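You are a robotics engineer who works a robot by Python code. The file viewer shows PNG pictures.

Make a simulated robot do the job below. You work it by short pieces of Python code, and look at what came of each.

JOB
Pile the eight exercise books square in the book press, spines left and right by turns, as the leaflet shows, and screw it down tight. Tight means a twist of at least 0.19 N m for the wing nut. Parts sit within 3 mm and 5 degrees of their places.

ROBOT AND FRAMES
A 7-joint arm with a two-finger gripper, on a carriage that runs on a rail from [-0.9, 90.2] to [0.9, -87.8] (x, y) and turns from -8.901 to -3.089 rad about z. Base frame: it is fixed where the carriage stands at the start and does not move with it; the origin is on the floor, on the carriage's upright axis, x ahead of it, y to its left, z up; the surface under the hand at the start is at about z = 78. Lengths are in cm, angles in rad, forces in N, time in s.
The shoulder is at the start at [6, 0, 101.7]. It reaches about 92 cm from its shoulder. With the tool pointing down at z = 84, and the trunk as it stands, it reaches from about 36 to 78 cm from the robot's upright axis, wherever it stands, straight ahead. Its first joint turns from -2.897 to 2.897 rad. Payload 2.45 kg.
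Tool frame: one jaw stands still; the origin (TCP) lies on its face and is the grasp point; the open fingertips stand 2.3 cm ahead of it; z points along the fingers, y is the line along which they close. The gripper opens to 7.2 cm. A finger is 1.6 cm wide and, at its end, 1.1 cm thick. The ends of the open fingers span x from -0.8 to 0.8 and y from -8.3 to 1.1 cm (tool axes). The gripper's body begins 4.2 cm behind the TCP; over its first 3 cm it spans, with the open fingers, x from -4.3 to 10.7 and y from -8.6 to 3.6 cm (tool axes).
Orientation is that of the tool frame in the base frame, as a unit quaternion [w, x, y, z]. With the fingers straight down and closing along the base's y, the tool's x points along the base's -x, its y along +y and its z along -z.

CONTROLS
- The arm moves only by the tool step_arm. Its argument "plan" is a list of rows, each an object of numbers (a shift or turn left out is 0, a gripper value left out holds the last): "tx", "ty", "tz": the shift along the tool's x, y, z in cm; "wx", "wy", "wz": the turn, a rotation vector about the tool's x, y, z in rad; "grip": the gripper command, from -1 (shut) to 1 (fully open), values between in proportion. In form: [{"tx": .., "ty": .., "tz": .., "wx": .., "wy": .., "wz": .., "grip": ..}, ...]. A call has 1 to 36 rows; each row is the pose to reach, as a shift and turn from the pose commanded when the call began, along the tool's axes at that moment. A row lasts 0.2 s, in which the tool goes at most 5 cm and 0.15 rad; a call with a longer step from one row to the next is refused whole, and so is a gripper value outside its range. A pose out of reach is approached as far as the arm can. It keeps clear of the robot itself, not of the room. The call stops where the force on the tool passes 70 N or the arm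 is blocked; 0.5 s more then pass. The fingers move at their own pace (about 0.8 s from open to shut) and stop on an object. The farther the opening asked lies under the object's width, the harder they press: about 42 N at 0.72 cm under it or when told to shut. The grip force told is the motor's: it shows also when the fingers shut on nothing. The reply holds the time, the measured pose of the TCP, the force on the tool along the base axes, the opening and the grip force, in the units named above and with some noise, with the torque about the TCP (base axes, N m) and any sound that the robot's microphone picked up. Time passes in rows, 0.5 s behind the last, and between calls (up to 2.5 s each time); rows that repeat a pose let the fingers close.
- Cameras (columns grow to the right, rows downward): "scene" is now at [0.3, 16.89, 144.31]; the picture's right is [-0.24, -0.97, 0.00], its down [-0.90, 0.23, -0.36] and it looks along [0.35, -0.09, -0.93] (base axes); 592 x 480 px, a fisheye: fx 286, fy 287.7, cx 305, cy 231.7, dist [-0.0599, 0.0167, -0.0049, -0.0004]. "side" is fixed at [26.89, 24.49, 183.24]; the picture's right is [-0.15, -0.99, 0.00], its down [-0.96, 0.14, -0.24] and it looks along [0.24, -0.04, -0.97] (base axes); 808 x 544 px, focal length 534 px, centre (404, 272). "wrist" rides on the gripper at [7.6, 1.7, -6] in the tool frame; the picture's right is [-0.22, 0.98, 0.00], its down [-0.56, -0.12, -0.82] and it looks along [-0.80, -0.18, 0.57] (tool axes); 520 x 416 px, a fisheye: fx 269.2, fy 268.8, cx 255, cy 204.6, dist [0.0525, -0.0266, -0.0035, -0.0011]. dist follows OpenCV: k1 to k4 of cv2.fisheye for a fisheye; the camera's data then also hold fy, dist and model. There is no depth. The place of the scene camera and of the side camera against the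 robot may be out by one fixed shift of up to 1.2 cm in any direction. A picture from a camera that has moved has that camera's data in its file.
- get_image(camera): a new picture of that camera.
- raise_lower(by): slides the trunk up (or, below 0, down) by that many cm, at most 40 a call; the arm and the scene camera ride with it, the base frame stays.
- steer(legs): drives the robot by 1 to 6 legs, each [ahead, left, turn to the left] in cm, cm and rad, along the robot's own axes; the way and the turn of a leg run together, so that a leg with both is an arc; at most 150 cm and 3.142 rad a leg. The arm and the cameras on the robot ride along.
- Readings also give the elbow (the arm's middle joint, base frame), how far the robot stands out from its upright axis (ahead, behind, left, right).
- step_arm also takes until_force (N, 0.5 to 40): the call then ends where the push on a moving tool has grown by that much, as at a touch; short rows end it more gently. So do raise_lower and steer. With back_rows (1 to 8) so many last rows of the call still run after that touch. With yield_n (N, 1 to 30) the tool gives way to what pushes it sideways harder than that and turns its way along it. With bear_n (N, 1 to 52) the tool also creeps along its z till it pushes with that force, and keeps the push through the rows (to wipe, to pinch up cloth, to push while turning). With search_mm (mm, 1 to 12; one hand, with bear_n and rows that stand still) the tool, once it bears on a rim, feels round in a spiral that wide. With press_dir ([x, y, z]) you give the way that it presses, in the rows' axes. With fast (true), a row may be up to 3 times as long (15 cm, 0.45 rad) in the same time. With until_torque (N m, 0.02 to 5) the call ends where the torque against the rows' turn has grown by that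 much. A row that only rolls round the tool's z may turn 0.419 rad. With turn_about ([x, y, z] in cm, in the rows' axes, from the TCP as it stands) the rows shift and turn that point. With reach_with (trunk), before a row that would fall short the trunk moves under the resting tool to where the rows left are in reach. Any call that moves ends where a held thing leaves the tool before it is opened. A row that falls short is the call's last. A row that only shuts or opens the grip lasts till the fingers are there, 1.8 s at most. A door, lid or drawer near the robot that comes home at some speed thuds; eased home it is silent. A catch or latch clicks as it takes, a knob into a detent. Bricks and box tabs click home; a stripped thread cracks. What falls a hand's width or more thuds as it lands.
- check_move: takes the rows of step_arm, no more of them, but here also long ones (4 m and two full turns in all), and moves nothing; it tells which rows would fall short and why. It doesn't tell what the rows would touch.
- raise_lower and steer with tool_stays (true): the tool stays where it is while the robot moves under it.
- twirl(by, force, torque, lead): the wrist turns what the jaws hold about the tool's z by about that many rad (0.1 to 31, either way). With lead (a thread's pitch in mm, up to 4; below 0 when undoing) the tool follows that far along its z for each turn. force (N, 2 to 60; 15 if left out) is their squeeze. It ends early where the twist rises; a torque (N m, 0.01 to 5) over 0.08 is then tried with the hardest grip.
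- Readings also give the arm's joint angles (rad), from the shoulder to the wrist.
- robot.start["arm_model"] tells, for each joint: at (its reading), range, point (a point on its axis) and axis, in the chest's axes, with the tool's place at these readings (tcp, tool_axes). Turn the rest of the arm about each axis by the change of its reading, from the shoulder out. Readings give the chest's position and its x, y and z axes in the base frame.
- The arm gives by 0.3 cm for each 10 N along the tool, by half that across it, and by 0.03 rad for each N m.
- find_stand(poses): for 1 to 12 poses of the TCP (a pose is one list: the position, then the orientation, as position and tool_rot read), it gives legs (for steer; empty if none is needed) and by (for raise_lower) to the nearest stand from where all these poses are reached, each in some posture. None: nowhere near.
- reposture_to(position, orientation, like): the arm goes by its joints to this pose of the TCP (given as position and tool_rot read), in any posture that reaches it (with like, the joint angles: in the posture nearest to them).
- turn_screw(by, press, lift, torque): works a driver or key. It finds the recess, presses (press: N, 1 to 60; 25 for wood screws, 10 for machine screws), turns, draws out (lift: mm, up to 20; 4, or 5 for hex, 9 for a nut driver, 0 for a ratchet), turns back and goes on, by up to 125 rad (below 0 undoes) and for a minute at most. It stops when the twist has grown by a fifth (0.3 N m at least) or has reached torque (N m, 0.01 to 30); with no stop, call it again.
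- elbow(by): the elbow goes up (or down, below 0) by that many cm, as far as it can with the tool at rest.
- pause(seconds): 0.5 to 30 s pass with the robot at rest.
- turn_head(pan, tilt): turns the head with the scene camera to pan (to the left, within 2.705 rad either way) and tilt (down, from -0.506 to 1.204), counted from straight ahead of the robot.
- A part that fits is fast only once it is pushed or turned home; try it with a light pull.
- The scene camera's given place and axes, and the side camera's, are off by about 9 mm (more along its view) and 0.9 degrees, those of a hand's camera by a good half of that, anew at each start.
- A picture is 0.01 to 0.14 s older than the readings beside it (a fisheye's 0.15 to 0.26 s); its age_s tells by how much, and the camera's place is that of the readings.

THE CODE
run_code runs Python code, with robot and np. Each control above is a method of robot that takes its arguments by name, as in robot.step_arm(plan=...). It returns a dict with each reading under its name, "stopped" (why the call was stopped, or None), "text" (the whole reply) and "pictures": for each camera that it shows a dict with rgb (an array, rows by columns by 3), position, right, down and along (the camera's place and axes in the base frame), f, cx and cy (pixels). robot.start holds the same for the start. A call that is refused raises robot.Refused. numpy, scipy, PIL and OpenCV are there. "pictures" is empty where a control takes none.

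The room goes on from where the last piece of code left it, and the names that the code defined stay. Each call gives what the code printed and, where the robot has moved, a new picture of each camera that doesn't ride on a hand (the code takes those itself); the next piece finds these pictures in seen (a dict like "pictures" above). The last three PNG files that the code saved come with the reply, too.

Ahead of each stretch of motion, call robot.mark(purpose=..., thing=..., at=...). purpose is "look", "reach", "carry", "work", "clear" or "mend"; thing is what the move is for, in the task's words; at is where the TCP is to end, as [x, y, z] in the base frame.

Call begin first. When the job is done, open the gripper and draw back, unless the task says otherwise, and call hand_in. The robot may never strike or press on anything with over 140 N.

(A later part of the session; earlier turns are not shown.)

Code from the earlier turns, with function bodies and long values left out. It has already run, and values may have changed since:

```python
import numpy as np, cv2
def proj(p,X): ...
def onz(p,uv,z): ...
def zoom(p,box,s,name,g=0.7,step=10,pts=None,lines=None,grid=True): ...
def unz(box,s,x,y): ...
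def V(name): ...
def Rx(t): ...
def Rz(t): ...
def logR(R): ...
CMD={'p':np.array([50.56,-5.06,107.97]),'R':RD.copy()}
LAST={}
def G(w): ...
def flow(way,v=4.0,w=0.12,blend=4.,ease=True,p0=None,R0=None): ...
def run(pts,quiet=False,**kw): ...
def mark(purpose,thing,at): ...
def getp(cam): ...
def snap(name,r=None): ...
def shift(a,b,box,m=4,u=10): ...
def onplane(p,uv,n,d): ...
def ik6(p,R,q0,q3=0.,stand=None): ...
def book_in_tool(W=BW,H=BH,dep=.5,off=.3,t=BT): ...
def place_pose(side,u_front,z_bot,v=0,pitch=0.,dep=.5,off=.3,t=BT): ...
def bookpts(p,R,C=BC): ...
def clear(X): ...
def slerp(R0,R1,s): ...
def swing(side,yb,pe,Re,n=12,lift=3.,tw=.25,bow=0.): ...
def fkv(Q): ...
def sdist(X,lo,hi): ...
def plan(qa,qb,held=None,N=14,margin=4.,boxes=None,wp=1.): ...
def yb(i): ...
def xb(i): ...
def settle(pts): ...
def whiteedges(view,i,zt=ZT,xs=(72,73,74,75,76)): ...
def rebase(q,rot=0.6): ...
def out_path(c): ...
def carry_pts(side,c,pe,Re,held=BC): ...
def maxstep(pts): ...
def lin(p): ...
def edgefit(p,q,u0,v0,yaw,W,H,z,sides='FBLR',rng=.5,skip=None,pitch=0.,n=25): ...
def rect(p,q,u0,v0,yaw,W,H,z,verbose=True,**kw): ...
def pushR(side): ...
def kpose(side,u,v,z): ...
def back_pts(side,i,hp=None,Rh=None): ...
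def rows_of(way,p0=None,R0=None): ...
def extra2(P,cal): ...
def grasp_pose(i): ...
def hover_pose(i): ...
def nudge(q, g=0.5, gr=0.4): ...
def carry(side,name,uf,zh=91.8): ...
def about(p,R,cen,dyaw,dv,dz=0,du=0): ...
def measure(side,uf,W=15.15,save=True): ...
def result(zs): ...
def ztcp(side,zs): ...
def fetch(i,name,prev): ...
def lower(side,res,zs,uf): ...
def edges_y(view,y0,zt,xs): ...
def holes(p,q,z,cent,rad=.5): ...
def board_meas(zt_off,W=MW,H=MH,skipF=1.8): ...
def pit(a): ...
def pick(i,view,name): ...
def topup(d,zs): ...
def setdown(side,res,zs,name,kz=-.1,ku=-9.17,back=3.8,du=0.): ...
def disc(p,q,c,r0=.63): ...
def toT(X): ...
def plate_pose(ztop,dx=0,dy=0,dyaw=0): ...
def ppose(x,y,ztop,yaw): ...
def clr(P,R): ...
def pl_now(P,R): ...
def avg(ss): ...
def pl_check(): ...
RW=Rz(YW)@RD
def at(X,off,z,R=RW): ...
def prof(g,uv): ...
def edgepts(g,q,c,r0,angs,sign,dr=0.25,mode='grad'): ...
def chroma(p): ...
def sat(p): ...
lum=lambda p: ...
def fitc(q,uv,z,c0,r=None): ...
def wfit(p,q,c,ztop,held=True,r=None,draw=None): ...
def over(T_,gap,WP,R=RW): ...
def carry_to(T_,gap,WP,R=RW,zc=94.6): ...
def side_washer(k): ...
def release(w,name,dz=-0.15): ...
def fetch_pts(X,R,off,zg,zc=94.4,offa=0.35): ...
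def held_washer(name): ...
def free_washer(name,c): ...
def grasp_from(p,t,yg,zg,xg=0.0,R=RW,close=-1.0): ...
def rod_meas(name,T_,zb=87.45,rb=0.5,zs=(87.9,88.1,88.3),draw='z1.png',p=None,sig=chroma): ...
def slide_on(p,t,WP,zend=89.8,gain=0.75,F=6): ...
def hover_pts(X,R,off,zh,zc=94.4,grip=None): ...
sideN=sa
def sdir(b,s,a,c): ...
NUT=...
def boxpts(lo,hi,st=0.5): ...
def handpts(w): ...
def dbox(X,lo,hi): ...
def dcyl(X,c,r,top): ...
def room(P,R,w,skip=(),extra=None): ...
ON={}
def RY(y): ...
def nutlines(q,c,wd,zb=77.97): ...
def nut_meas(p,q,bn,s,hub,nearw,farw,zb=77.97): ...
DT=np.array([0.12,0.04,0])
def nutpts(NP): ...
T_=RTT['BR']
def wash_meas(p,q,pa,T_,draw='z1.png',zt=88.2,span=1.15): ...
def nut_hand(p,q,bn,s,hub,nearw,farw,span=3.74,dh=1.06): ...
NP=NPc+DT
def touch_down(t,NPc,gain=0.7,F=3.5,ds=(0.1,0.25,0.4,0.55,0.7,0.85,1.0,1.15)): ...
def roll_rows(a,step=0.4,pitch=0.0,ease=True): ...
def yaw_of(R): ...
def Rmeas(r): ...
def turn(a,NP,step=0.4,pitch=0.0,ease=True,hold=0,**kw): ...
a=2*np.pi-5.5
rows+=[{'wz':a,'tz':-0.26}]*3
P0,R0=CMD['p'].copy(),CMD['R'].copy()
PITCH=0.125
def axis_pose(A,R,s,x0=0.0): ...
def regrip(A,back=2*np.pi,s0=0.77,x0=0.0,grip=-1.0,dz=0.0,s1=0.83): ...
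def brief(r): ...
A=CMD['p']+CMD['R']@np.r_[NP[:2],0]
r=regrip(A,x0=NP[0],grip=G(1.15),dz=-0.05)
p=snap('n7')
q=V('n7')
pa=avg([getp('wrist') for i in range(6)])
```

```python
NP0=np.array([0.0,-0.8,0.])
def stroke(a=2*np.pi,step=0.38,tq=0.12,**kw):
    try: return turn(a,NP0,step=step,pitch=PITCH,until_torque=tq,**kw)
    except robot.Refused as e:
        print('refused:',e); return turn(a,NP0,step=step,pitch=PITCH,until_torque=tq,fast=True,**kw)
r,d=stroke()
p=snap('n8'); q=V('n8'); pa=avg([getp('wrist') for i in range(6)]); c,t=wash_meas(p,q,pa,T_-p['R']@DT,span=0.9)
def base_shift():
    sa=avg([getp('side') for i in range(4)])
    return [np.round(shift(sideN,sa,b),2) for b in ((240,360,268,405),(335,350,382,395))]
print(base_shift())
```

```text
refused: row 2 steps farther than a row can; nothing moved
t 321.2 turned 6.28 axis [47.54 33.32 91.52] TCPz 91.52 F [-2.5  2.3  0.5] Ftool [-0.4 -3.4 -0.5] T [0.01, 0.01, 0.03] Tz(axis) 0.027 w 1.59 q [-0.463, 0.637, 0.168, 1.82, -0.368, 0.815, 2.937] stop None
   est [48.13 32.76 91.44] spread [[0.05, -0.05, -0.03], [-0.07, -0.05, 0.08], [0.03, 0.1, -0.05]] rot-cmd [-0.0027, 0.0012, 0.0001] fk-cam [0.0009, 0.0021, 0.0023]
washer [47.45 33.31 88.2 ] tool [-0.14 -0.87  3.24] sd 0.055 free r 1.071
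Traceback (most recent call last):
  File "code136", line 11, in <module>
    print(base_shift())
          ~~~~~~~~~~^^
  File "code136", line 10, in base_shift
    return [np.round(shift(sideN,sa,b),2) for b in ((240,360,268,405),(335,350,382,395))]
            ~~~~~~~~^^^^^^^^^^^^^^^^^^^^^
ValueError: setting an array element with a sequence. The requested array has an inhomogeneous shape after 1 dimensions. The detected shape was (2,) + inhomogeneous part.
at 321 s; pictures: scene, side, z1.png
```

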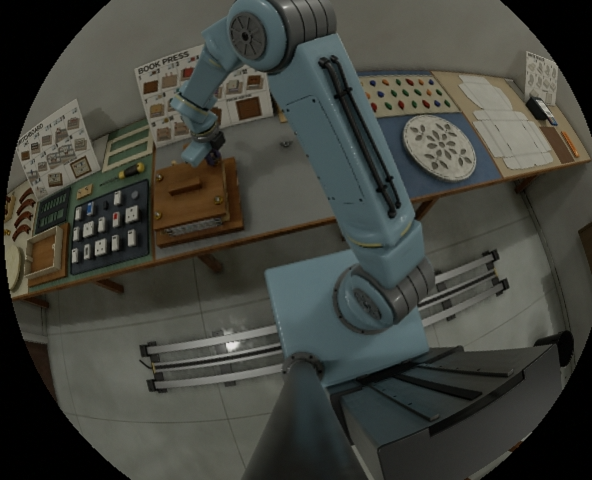

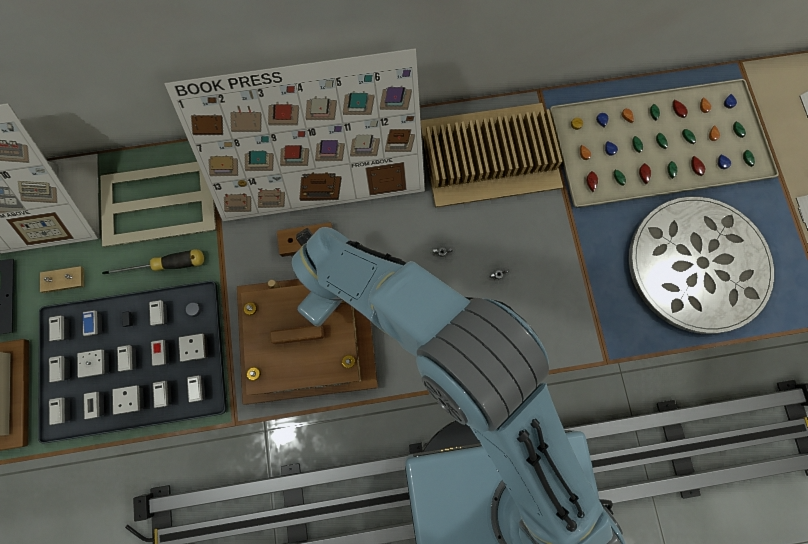

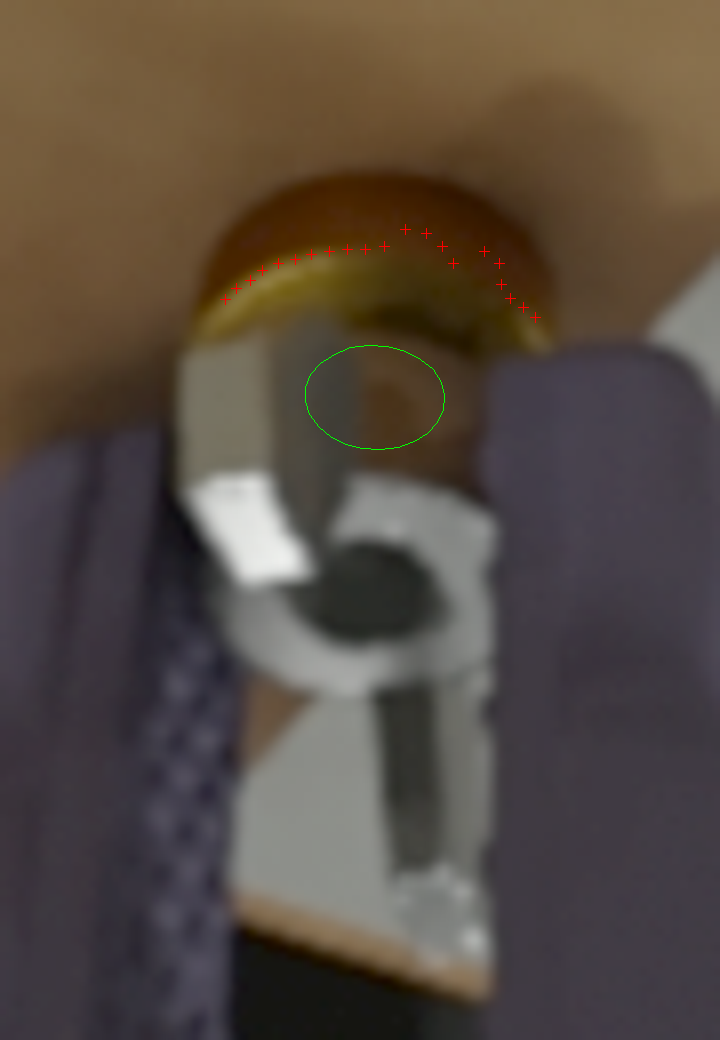

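```python
def base_shift():
    sa=avg([getp('side') for i in range(4)])
    return [shift(sideN,sa,b) for b in ((234,375,268,408),(345,372,382,395),(234,280,262,300))]
print(base_shift())
def stroke(a=2*np.pi,step=0.38,tq=0.12,**kw): return turn(a,NP0,step=step,pitch=PITCH,until_torque=tq,fast=True,**kw)
for i in range(3):
    r=regrip(A,grip=G(1.15),dz=-0.12 if i==0 else 0); brief(r)
    if r['stopped'] or not 1.4<r['gripper_width']<1.7: break
    r,d=stroke()
    if r['stopped']: break
p=snap('n9'); q=V('n9'); pa=avg([getp('wrist') for i in range(6)]); c,t=wash_meas(p,q,pa,T_-p['R']@DT,span=0.9)
print(base_shift())
```

```text
[(0.984, array([0., 0.])), (0.449, array([-4., -4.])), (0.961, array([0., 0.]))]
t 326.8 pos [48.03, 32.67, 91.17] F [0.2, 0.6, 0.5] T [0.03, -0.02, -0.01] w 1.59 gf 24.3 q [0.14, 1.009, 1.182, 1.827, -1.436, 1.311, -2.761] None
t 332.0 turned 6.28 axis [47.62 33.39 91.08] TCPz 91.08 F [-2.5  1.2  0. ] Ftool [-1.1 -2.5  0. ] T [0.01, 0.02, 0.03] Tz(axis) 0.021 w 1.59 q [-0.408, 0.651, 0.246, 1.824, -0.449, 0.813, 3.007] stop None
t 337.7 pos [48.05, 32.64, 91.14] F [0.4, -0.8, -0.1] T [-0.03, 0.02, -0.01] w 1.59 gf 23.8 q [0.126, 0.979, 1.145, 1.827, -1.393, 1.274, -2.772] None
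t 344.4 turned 6.26 axis [47.5  33.27 91.04] TCPz 91.04 F [-1.8  0.2 -1. ] Ftool [-1.2 -1.3  1. ] T [-0.01, 0.01, -0.1] Tz(axis) -0.11 w 1.48 q [-0.45, 0.642, 0.187, 1.827, -0.386, 0.803, 2.941] stop stopped in row 18: the torque grew by the amount asked; the commanded pose is now the measured one
   est [48.06 32.7  91.06] spread [[0.01, -0.03, 0.01], [-0.03, -0.03, -0.02], [0.02, 0.06, 0.01]] rot-cmd [-0.0017, 0.0016, -0.0017] fk-cam [0.0003, -0.0008, 0.0006]
washer [47.68 33.23 88.2 ] tool [ 0.07 -0.65  2.86] sd 0.072 free r 0.874
[(0.983, array([0., 0.])), (0.445, array([-4., -4.])), (0.964, array([0., 0.]))]
at 344 s; pictures: scene, side, z1.png
```

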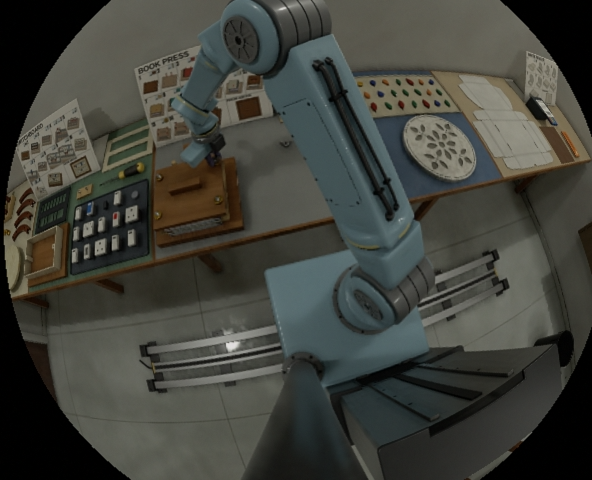

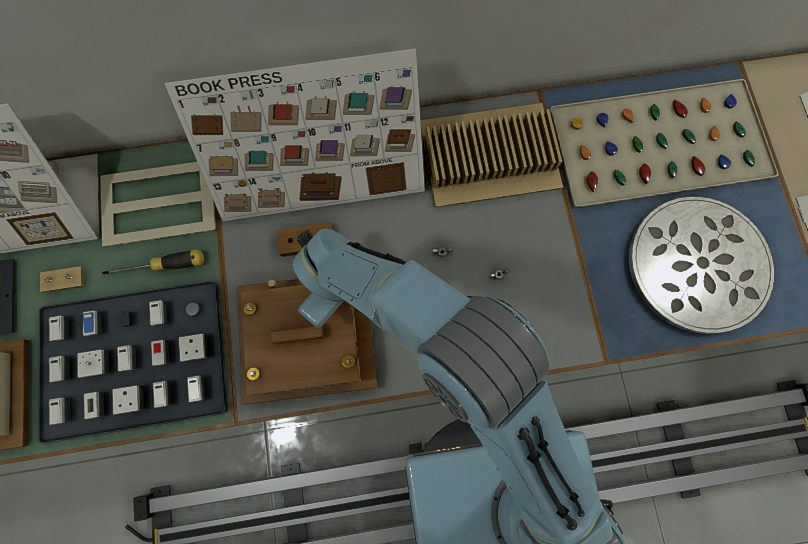

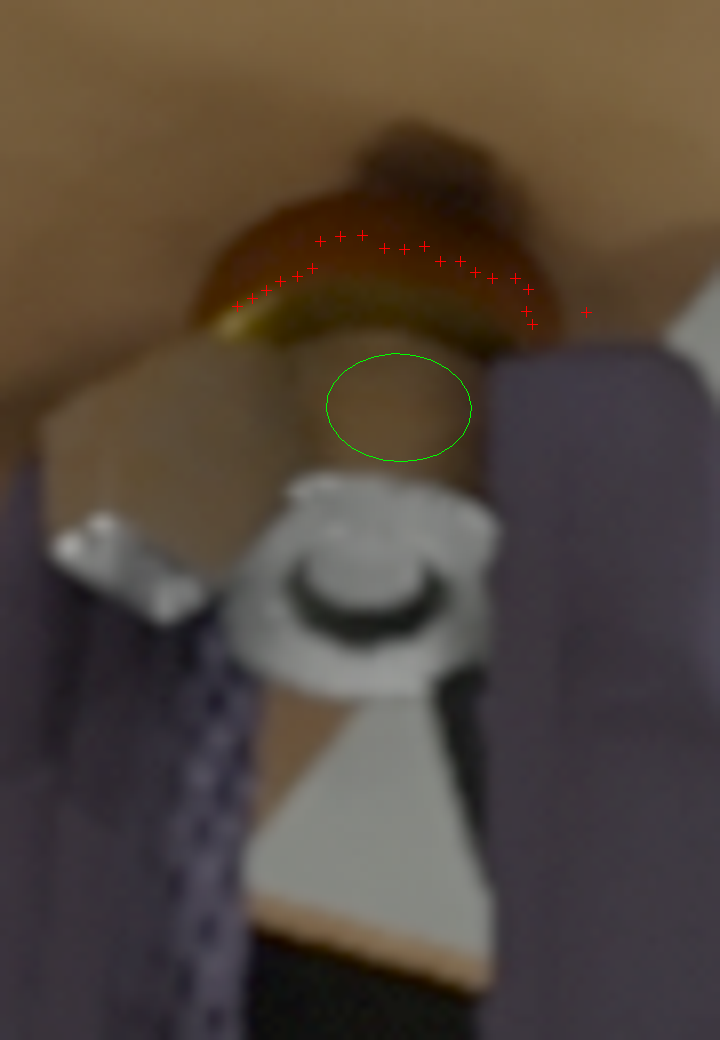

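```python
print(r['text'])
sc=avg([getp('scene') for i in range(8)]); zoom(sc,(140,150,260,255),8,'z1.png',grid=False)
sa=avg([getp('side') for i in range(8)])
for b in ((244,364,264,384),(240,300,260,318),(338,352,358,372),(270,328,300,345)): print(b,shift(sideN,sa,b))
zoom(sa,(225,270,385,410),6,'z2.png',grid=False)
print(CMD['p'],A,yaw_of(CMD['R']))
```

```text
t: 344.4
position: [48.03, 32.67, 91.04]
tool_rot: [0.0, 0.934, 0.357, -0.001]
wrist_force: [-1.8, 0.2, -1.0]
ft_torque: [-0.01, 0.01, -0.1]
gripper_width: 1.48
gripper_force: 20.6
joint angles: [-0.45, 0.642, 0.187, 1.827, -0.386, 0.803, 2.941]
elbow: [30.29, 17.43, 131.81]
joints allow a turn about the tool's z of: [2.269, -6.283]
trunk travel left (down, up): [-49.9, 9.1]
robot x, y, heading: [0.06, 5.22, 0.004]
stands out: [58.0, 22.8, 106.4, 113.8]
chest position: [-0.12, 4.93, 101.68]
chest axes: [[1.0, -0.0001, 0.0], [0.0001, 1.0, 0.0], [0.0, 0.0, 1.0]]
head pan, tilt: [-0.244, 1.201]
stopped in row 18: the torque grew by the amount asked; the commanded pose is now the measured one
(244, 364, 264, 384) (0.998, array([0., 0.]))
(240, 300, 260, 318) (0.982, array([0., 0.]))
(338, 352, 358, 372) (0.166, array([-3.5, -2.4]))
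(270, 328, 300, 345) (0.927, array([-0.1,  0.1]))
[48.19 32.65 91.04] [47.64 33.27 91.63] -2.411409559607701
at 344 s; pictures: z1.png, z2.png
```

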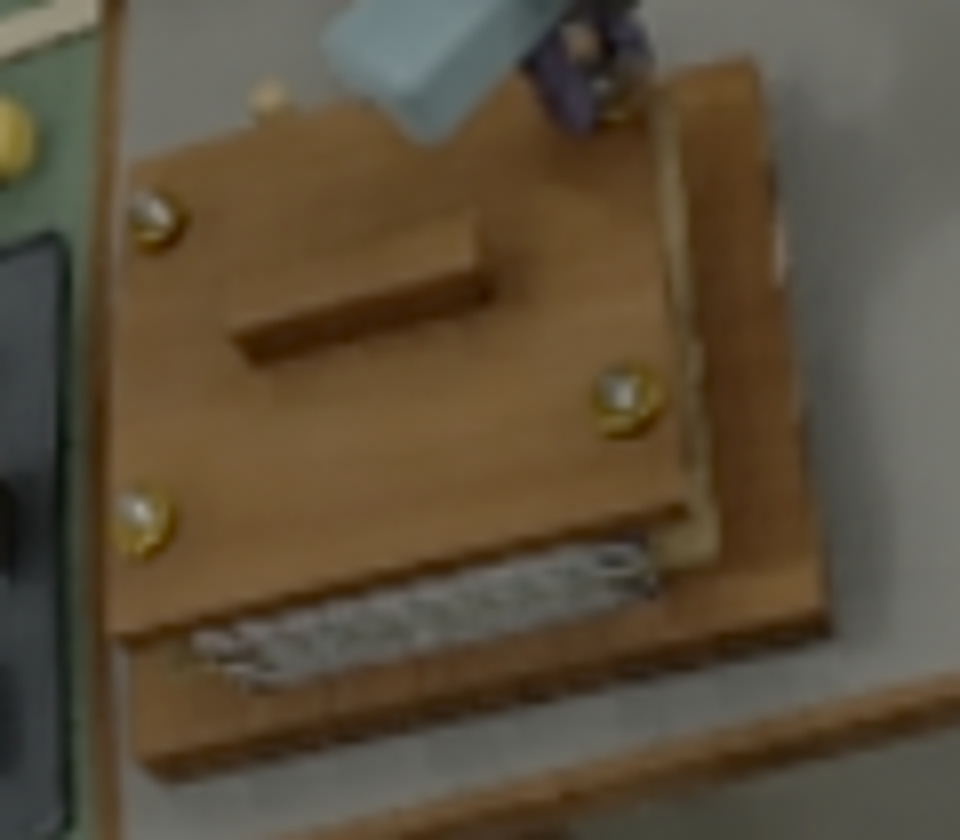

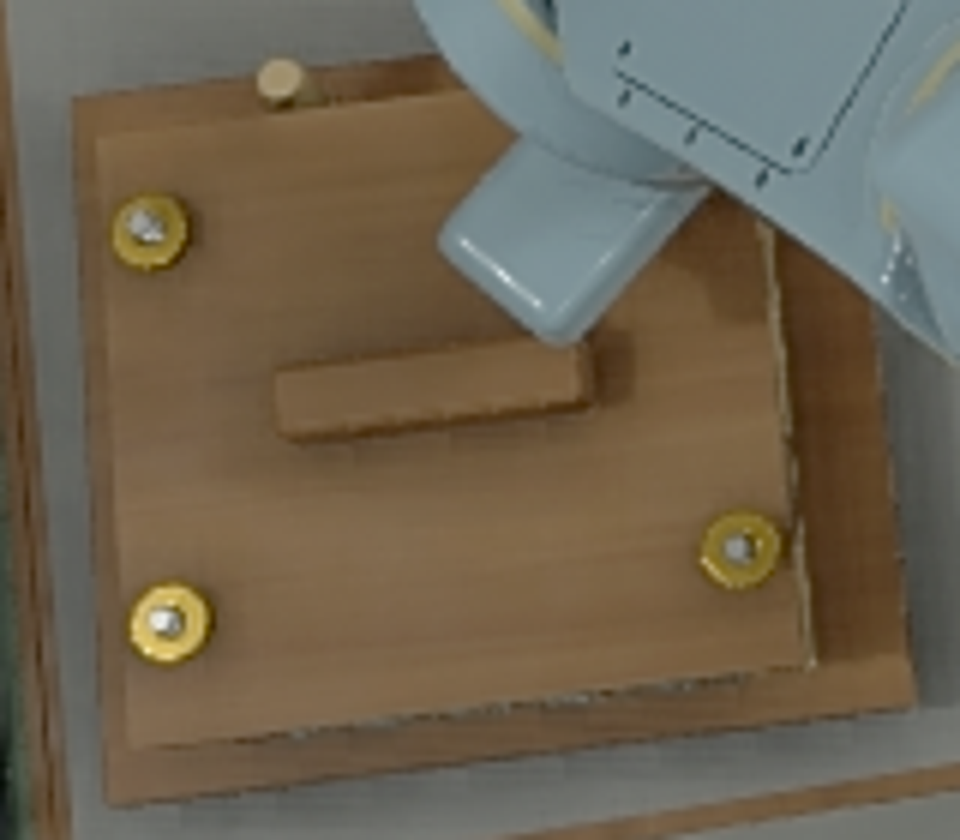

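```python
def nudge_turn(a,step=0.02,tq=0.45,grip=None,hold=2):
    rows=roll_rows(a,step,PITCH,ease=False); 
    if grip is not None: rows=[{'grip':grip}]+rows
    rows+=[dict(rows[-1])]*hold; P0,R0=CMD['p'].copy(),CMD['R'].copy()
    r=robot.step_arm(plan=rows,turn_about=[float(x) for x in NP0],until_torque=tq); LAST['r']=r
    done=a if not r['stopped'] else a+logR((R0@Rz(a)).T@Rmeas(r))[2]
    CMD['R']=R0@Rz(done); CMD['p']=P0+R0@NP0-CMD['R']@NP0+R0[:,2]*PITCH*done/(2*np.pi)
    Tz=(np.array(r['ft_torque'])-np.cross(Rmeas(r)@NP0/100,np.array(r['wrist_force'])))[2]
    print('t',r['t'],'turned',round(done,3),'yaw',round(yaw_of(Rmeas(r)),3),'F',r['wrist_force'],'T',r['ft_torque'],'Tz(axis)',round(Tz,3),'w',r['gripper_width'],'gf',r['gripper_force'],'q7',r['joint angles'][6],r['stopped'])
    extra=[l for l in r['text'].split('\n') if l.split(':')[0] not in KNOWN]
    if extra: print('  >>',extra)
    return r,Tz
KNOWN={'t','position','tool_rot','wrist_force','mean force','ft_torque','gripper_width','gripper_force','joint angles','elbow',"joints allow a turn about the tool's z of",'trunk travel left (down, up)','robot x, y, heading','stands out','chest position','chest axes','head pan, tilt'}
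bq=(190,100,280,220)
def nutpic(n): 
    pa=avg([getp('wrist') for i in range(4)]); zoom(pa,bq,6,n,g=0.6,grid=False); return pa
pa0=nutpic('z1.png')
r,Tz=nudge_turn(0.06,grip=-1.0,tq=0.42)
pa1=nutpic('z2.png')
```

```text
t 345.9 turned 0.06 yaw -2.463 F [0.2, -0.3, 0.5] T [-0.01, 0.01, 0.15] Tz(axis) 0.15 w 1.48 gf 41.5 q7 2.913 None
at 346 s; pictures: scene, side, z1.png, z2.png
```

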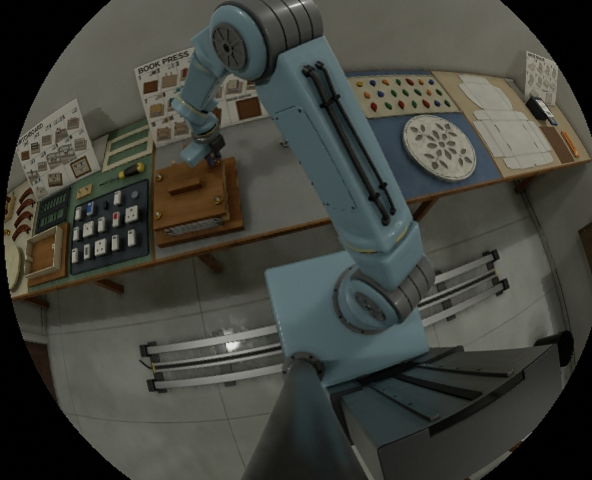

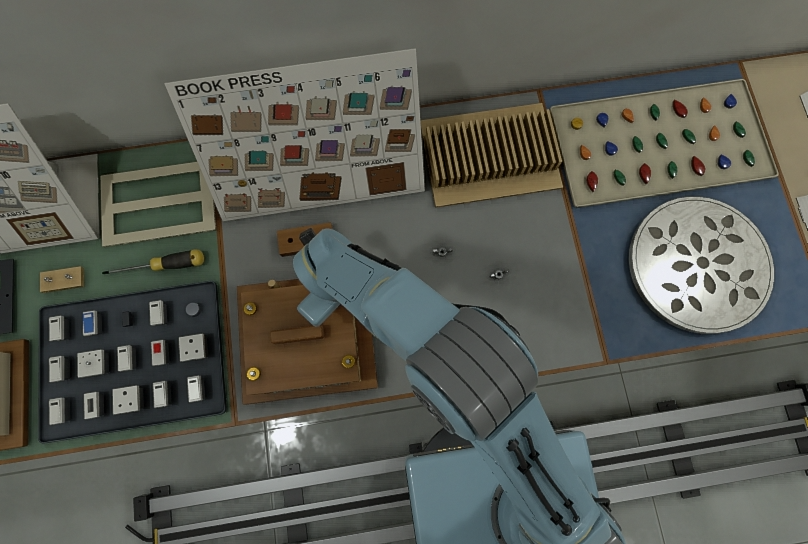

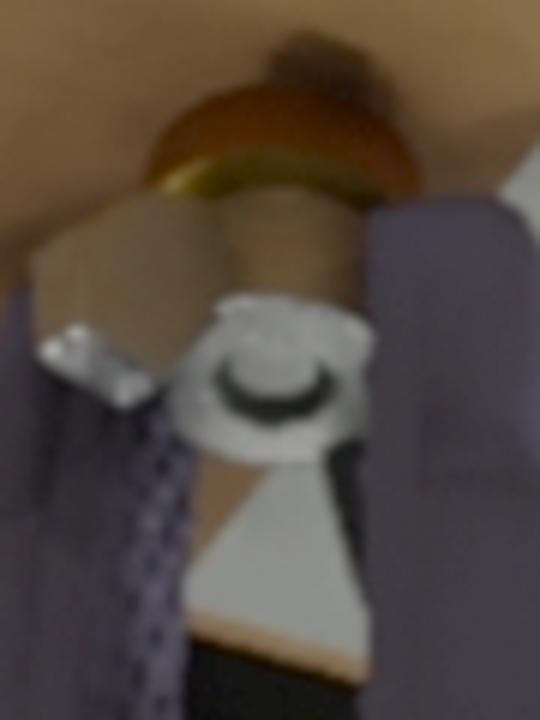

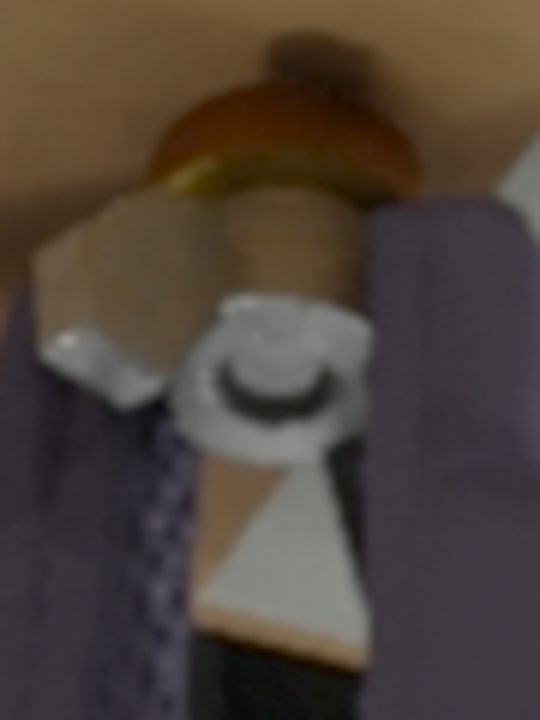

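```python
r,Tz=nudge_turn(0.15,step=0.03,tq=0.2)
pa1=nutpic('z2.png')
```

```text
t 347.8 turned 0.15 yaw -2.605 F [-0.1, 0.7, 0.0] T [0.02, 0.0, 0.2] Tz(axis) 0.202 w 1.48 gf 41.8 q7 2.906 None
at 348 s; pictures: scene, side, z2.png
```

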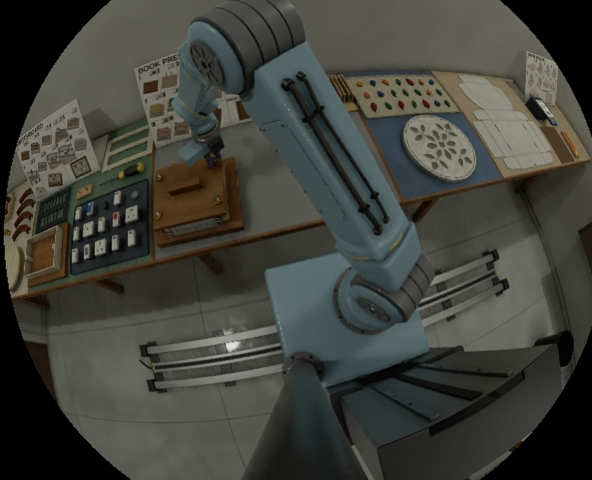

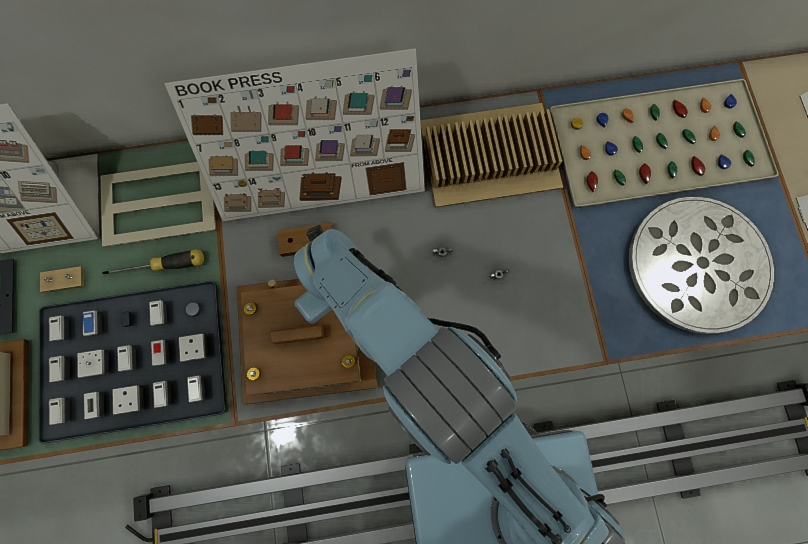

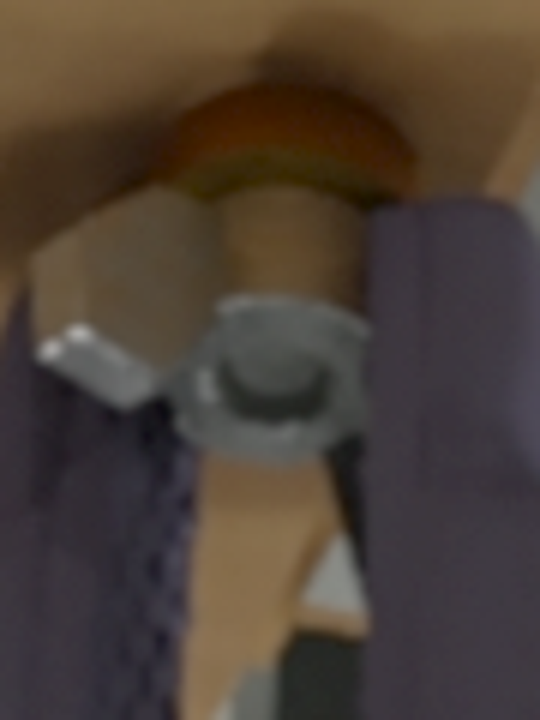

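```python
r,Tz=nudge_turn(0.2,step=0.04,tq=0.14)
pa1=nutpic('z2.png')
sc2=avg([getp('scene') for i in range(8)]); print([shift(sc,sc2,b) for b in ((152,205,170,235),(205,190,230,222))])
print([getp.__name__], )
```

```text
t 350.1 turned 0.176 yaw -2.798 F [0.2, 0.9, 0.4] T [-0.01, 0.0, 0.05] Tz(axis) 0.054 w 1.48 gf 41.8 q7 2.946 stopped in row 6: the torque grew by the amount asked; the commanded pose is now the measured one
  >> ['stopped in row 6: the torque grew by the amount asked; the commanded pose is now the measured one']
[(0.975, array([0., 0.])), (0.98, array([0., 0.]))]
['getp']
at 350 s; pictures: scene, side, z2.png
```

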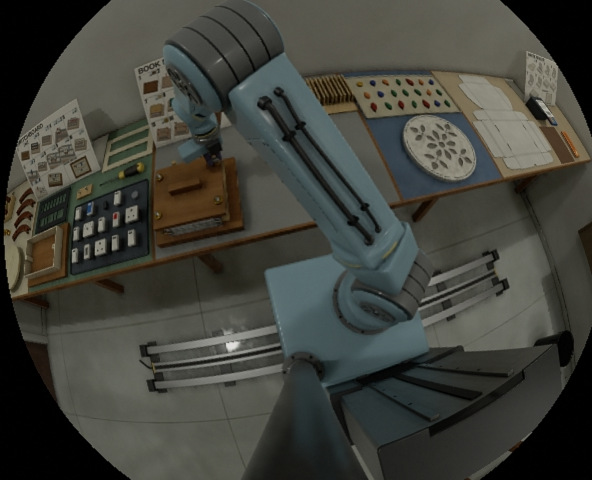

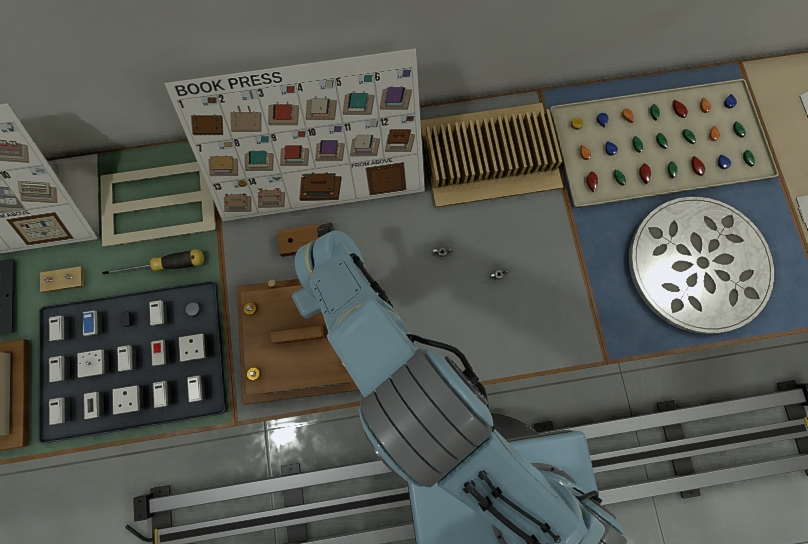

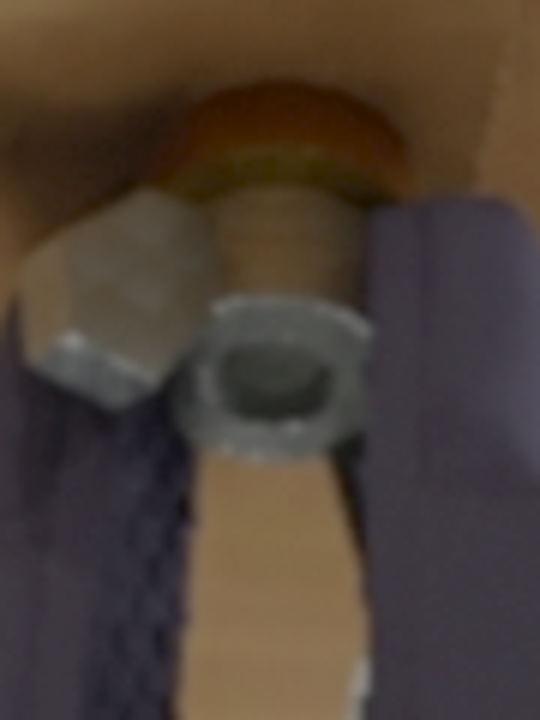

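```python
q=V('w0'); pw=None
Pq=np.array(q['position']); 
# w0 pose
P_w0=np.array([57.77,2.79,82.74]); cp=RW.T@(Pq-P_w0)
def tool_at(uv,tz):
    X=RW.T@(onz(q,np.array(uv,float),P_w0[2]+2).ravel()-P_w0); return np.round(cp+(X-cp)*(tz-cp[2])/(X[2]-cp[2]),2)
for uv in ((335,279),(350,288),(360,310),(367,380),(250,285),(40,288),(25,340)): print(uv,tool_at(uv,-4.2),tool_at(uv,-4.8))
print([ (uv,tool_at(uv,tz)) for uv,tz in (((287,160),1.5),((289,185),0.3),((297,260),-2.2))])
X,wd=NUT['N1']
for lean in (0,0.06,0.1):
    R1=RY(wd)@Rx(lean)
    for s in (1.25,0.83):
        P=np.r_[X[:2],78.25+lean*2]-R1@np.array([0,-s,2.37]); print(lean,s,np.round(P,2),np.round(R1[:,2],2),room(P,R1,2.4,('N1',)))
```

```text
(335, 279) [ 1.77  2.25 -4.2 ] [ 3.66  2.08 -4.8 ]
(350, 288) [ 0.84  2.68 -4.2 ] [ 3.03  2.38 -4.8 ]
(360, 310) [-2.42  3.37 -4.2 ] [ 0.81  2.85 -4.8 ]
(367, 380) [35.4  -2.63 -4.2 ] [26.58 -1.24 -4.8 ]
(250, 285) [ 1.92  0.32 -4.2 ] [ 3.77  0.78 -4.8 ]
(40, 288) [ 1.48 -7.96 -4.2 ] [ 3.47 -4.86 -4.8 ]
(25, 340) [54.87 77.42 -4.2 ] [39.83 53.29 -4.8 ]
[((287, 160), array([-0.21,  1.31,  1.5 ])), ((289, 185), array([-0.33,  1.28,  0.3 ])), ((297, 260), array([-1.7 ,  1.24, -2.2 ]))]
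0 1.25 [55.95 36.48 80.62] [ 0.  0. -1.] [('block', 0.3), ('peg-1', 0.0)]
0 0.83 [56.36 36.44 80.62] [ 0.  0. -1.] [('block', 0.0), ('peg-1', 0.2)]
0.06 1.25 [55.81 36.49 80.66] [ 0.06 -0.01 -1.  ] [('block', 0.3), ('peg-1', 0.0)]
0.06 0.83 [56.22 36.45 80.69] [ 0.06 -0.01 -1.  ] [('block', 0.0), ('peg-1', 0.0)]
0.1 1.25 [55.72 36.5  80.68] [ 0.1  -0.01 -1.  ] [('block', 0.31), ('pile', 0.0)]
0.1 0.83 [56.13 36.46 80.73] [ 0.1  -0.01 -1.  ] [('block', 0.0), ('peg-1', 0.0)]
at 350 s; pictures: none, as the robot has not moved
```

```python
ON['BR']=90.2; del NUT['N2']
def let_go(w=2.4,name='wing nut'):
    P0,R0=CMD['p'].copy(),CMD['R'].copy(); mark('clear',name,P0+[0,0,3])
    return run([(P0,R0,G(w)),(P0+0.4*R0[:,1]+[0,0,0.3],R0,None)],quiet=True)
X,wd=NUT['N1']; Xt=X+[-0.12,0.05,0]; R1=RY(wd)@Rx(-0.07)
def nut_pose(X,R,s,ztip): return np.r_[X[:2],ztip]-R@np.array([0,-s,2.37])
y0=yaw_of(CMD['R']); y0=y0-2*np.pi if y0>1 else y0; print(y0)
offs=np.array(LAST['r']['position'])-CMD['p']; print(offs)
offs=np.array([-0.08,0.03,0.0])
Pst=CMD['p']+0.4*CMD['R'][:,1]+[0,0,0.3]
hv=nut_pose(Xt,R1,1.17,81.3)-offs
way=[(np.r_[Pst[:2],93.7],RY(y0+0.03),G(2.35),2.5),(np.array([52.3,34.6,93.6]),RY(-0.7),None,3.0),(np.array([56.3,36.3,90.5]),RY(1.25)@Rx(-0.06),None,3.0),(hv+[0.05,0,2.5],R1,None,3.0),(hv,R1,None,1.3)]
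pts=flow(way,v=3.0,w=0.33,blend=2.0,p0=Pst,R0=CMD['R']); pts+=[pts[-1]]*2
for P,R,g in pts: print(np.round(P,1),round(yaw_of(R),2),room(P,R,2.35,('N1',)))
print(robot.check_move(plan=rows_of(pts))['text'])
```

```text
-2.797810918199783
[-0.22  0.03  0.03]
[48.1 32.1 92.5] -2.78 [('BR', 0.0), ('BR', 6.51)]
[48.4 32.3 93.7] -2.6 [('BR', 1.12), ('BR', 7.69)]
[49.1 32.7 93.7] -2.28 [('BR', 1.11), ('BR', 7.68)]
[49.7 33.1 93.7] -1.96 [('BR', 1.09), ('BR', 7.66)]
[50.4 33.5 93.6] -1.64 [('BR', 1.08), ('BR', 7.65)]
[51.  33.8 93.6] -1.32 [('BR', 1.06), ('BR', 7.63)]
[51.7 34.2 93.6] -1.0 [('BR', 1.04), ('BR', 7.61)]
[52.3 34.6 93.5] -0.68 [('BR', 0.95), ('BR', 7.51)]
[53.  34.9 93.1] -0.36 [('BR', 1.67), ('BR', 7.05)]
[53.6 35.2 92.6] -0.04 [('peg-1', 2.66), ('BR', 6.55)]
[54.3 35.5 92. ] 0.28 [('peg-1', 2.24), ('BR', 6.09)]
[55.  35.7 91.5] 0.6 [('peg-1', 1.95), ('BR', 5.65)]
[55.6 36.  91. ] 0.92 [('peg-1', 1.97), ('BR', 5.23)]
[56.2 36.3 90.2] 1.22 [('peg-1', 2.23), ('BR', 4.74)]
[56.2 36.4 87.7] 1.4 [('peg-1', 2.24), ('BR', 3.25)]
[56.2 36.5 85.6] 1.48 [('peg-1', 1.9), ('peg-1', 2.48)]
[56.2 36.5 84.4] 1.48 [('base', 1.29), ('peg-1', 1.24)]
[56.2 36.5 83.7] 1.48 [('base', 0.8), ('peg-1', 0.65)]
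[56.2 36.5 83.7] 1.48 [('base', 0.8), ('peg-1', 0.65)]
[56.2 36.5 83.7] 1.48 [('base', 0.8), ('peg-1', 0.65)]
every row is in reach
at 350 s; pictures: scene, side
```

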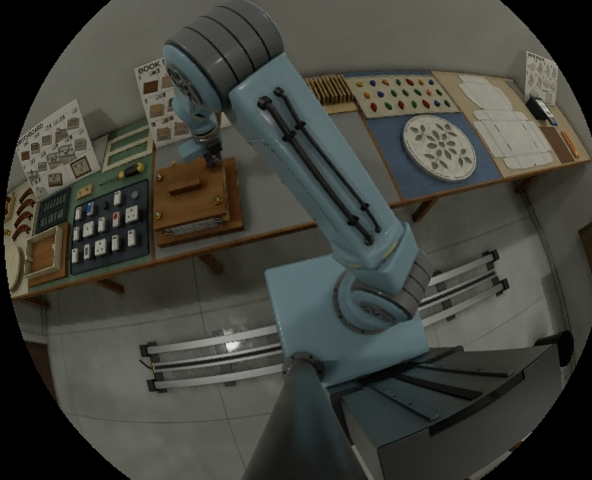

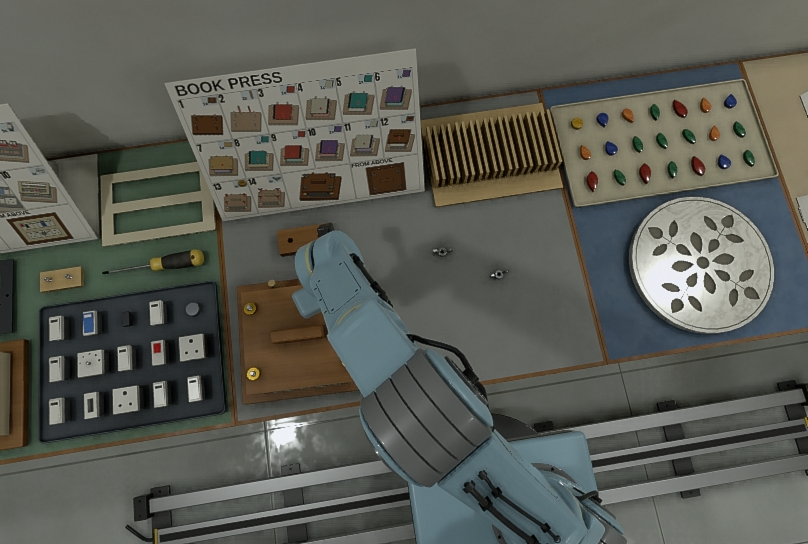

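```python
def let_go(w=2.4,name='wing nut',zup=93.4):
    P0,R0=CMD['p'].copy(),CMD['R'].copy(); P1=P0+0.4*R0[:,1]; mark('clear',name,np.r_[P1[:2],zup])
    return run([(P0,R0,G(w)),(P1+[0,0,0.3],R0,None),(np.r_[P1[:2],zup-0.9],R0,None),(np.r_[P1[:2],zup],R0,None)],quiet=True)
brief(let_go(2.35))
way=[(np.array([52.3,34.6,94.1]),RY(-0.7),None,3.0),(np.array([56.3,36.3,90.8]),RY(1.25)@Rx(-0.06),None,3.0),(hv+[0.05,0,2.5],R1,None,3.0),(hv,R1,None,1.3)]
pts=flow(way,v=3.0,w=0.33,blend=2.0); pts+=[pts[-1]]*2
print([min(x[1] for x in room(P,R,2.35,('N1',))) for P,R,g in pts])
mark('reach','wing nut',nut_pose(Xt,R1,1.15,78.32))
r=run(pts,fast=True)
p=snap('m0'); q=V('m0'); pa=avg([getp('wrist') for i in range(5)])
Xs=Xt-p['R']@DT; uv=proj(q,Xs).ravel(); bn=(int(uv[0])-40,int(uv[1])-40,int(uv[0])+40,int(uv[1])+55); print(bn)
zoom(pa,bn,10,'z1.png',g=0.55,lines=nutlines(q,Xs,wd),grid=False); zoom(pa,(0,0,520,416),2,'z2.png',grid=False)
```

```text
t 351.6 pos [47.91, 32.44, 93.45] F [0.1, 0.2, -0.6] T [0.01, 0.03, 0.0] w 2.38 gf 0.0 q [-0.846, 0.621, -0.375, 1.817, 0.08, 0.894, 2.862] None
[0.88, 0.99, 1.1, 1.21, 1.32, 1.42, 1.43, 1.84, 3.09, 2.62, 2.26, 2.18, 2.29, 2.24, 1.9, 1.25, 0.65, 0.65, 0.65]
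t 355.5 pos [55.82, 36.64, 83.46] dcmd [-0.33  0.17 -0.29] drot [-0.003, 0.0038, 0.0043] F [-0.6, 0.1, -0.5] T [-0.01, -0.01, 0.0] w 2.38 gf 0.1 stop None
   q [-0.225, 1.023, 0.581, 1.436, -0.864, 1.075, -0.81] elbow [40.88, 15.06, 119.96] trunk [-49.9, 9.1]
   | mean force: [-0.75, 0.11, -0.46]
   | joints allow a turn about the tool's z of: [5.934, -2.269]
   est [55.84 36.59 83.56] spread [[0.03, 0.01, 0.04], [-0.02, 0.05, -0.1], [-0.01, -0.06, 0.05]] rot-cmd [-0.0039, 0.0041, 0.0044] fk-cam [-0.0005, -0.0012, -0.0013]
(182, 83, 262, 178)
at 356 s; pictures: scene, side, z1.png, z2.png
```

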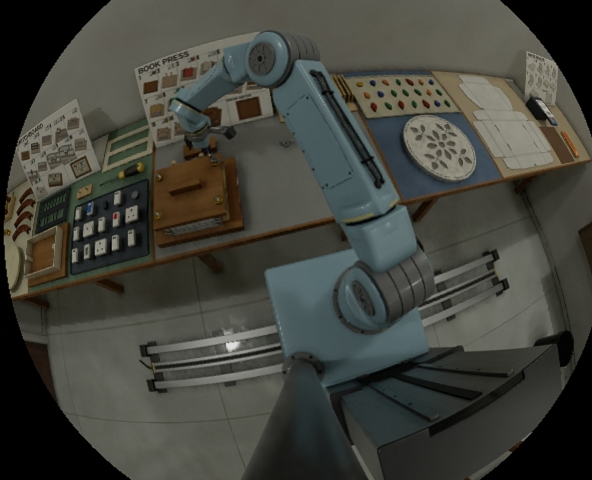

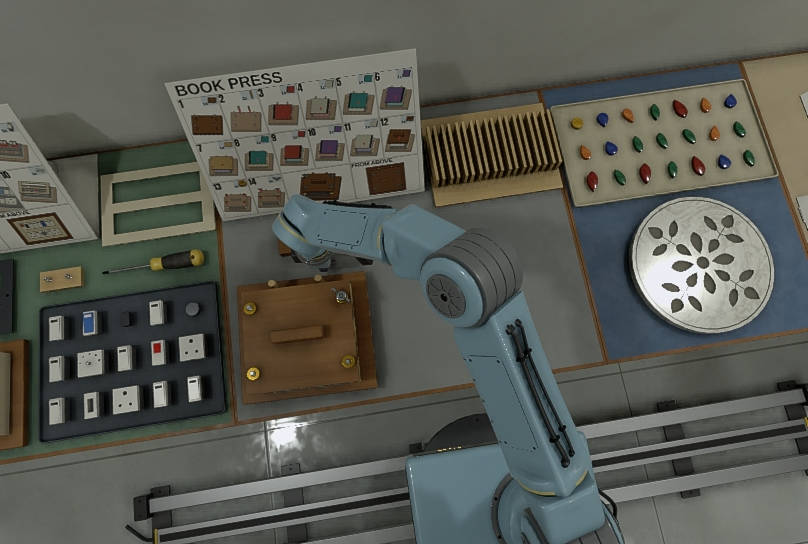

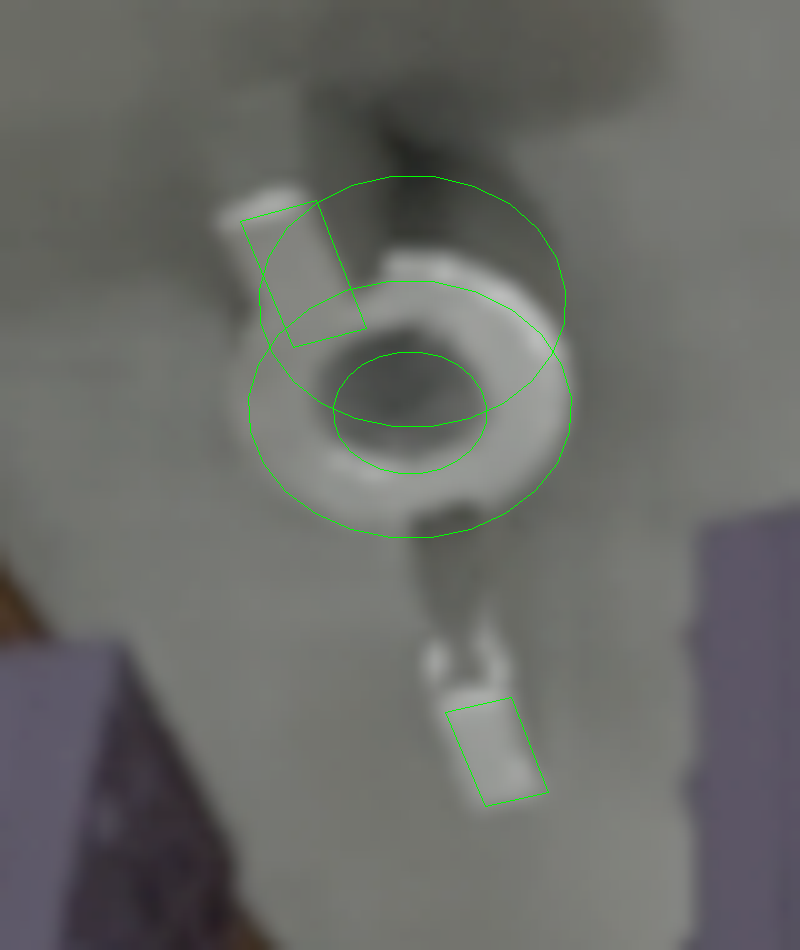

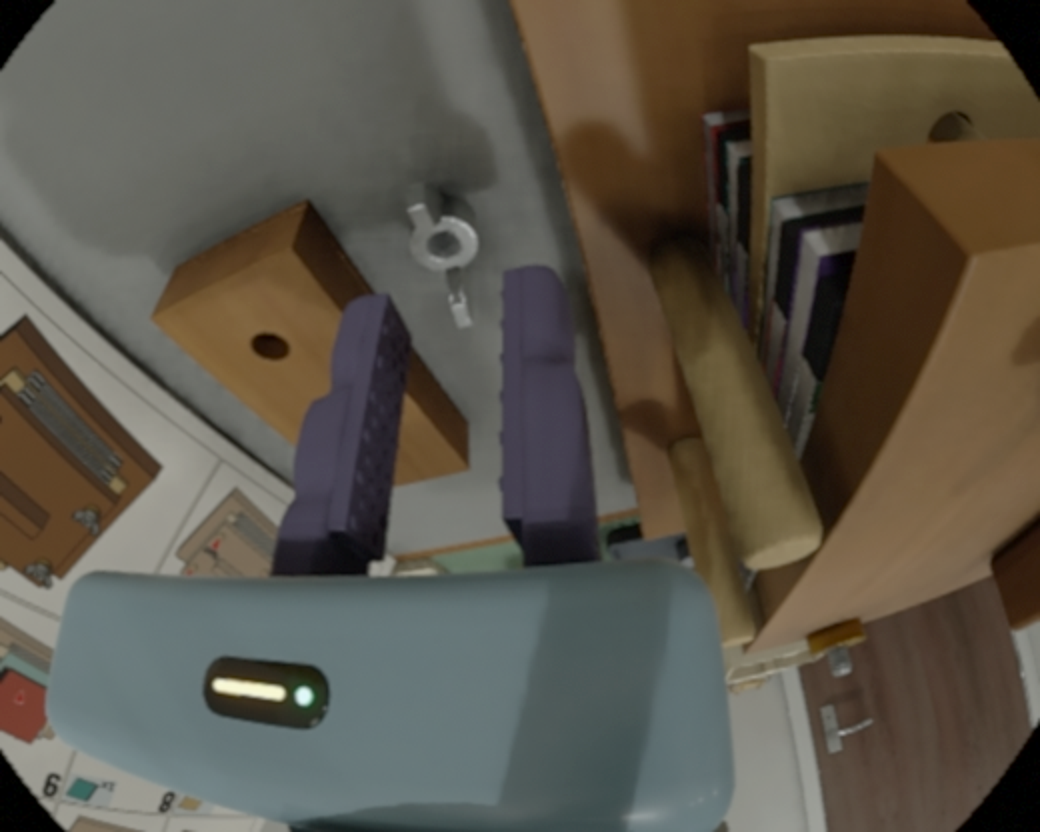

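```python
c,t,ang=nut_meas(p,q,bn,10,(404,390),(262,205),(515,800))
c=onz(q,unz(bn,10,404,390),78.88).ravel(); ct=c+p['R']@DT; print(np.round(ct,2),np.round(Xt,2))
g=nut_pose(ct,R1,1.12,78.32); dlt=g-p['P']; print(np.round(dlt,2))
P0=CMD['p'].copy(); lat=np.r_[dlt[:2],0]*0.8
pts=[(P0+lat+[0,0,dlt[2]*f],R1,None) for f in (0.2,0.45,0.7,0.9,1.0)]
r=run(pts,until_force=5)
if r['stopped']: CMD['R']=R1
p=snap('m1'); q=V('m1'); pa=avg([getp('wrist') for i in range(5)])
zoom(pa,(160,90,300,230),7,'z1.png',g=0.55,grid=False)
```

```text
hub [57.08 36.36 78.95] tool [ 0.1  -1.59  4.5 ] wing mid [-0.03 -1.57  3.58] span 3.78 angle in tool -0.008
[57.05 36.29 78.88] [57.07 36.41 78.9 ]
[ 0.26 -0.21 -2.79]
t 357.1 pos [56.04, 36.36, 80.94] dcmd [-0.32  0.05 -0.01] drot [-0.0002, 0.0036, 0.0042] F [0.3, -0.2, 0.0] T [-0.01, 0.02, -0.03] w 2.38 gf 0.0 stop None
   q [-0.229, 1.068, 0.564, 1.431, -0.871, 1.028, -0.792] elbow [41.98, 15.41, 118.45] trunk [-49.9, 9.1]
   | joints allow a turn about the tool's z of: [5.76, -2.269]
   est [56.07 36.37 80.89] spread [[0.01, -0.01, -0.03], [-0.03, -0.01, 0.05], [0.02, 0.02, -0.02]] rot-cmd [-0.0029, 0.0041, 0.0041] fk-cam [-0.0007, -0.0004, 0.0011]
at 357 s; pictures: scene, side, z1.png
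```

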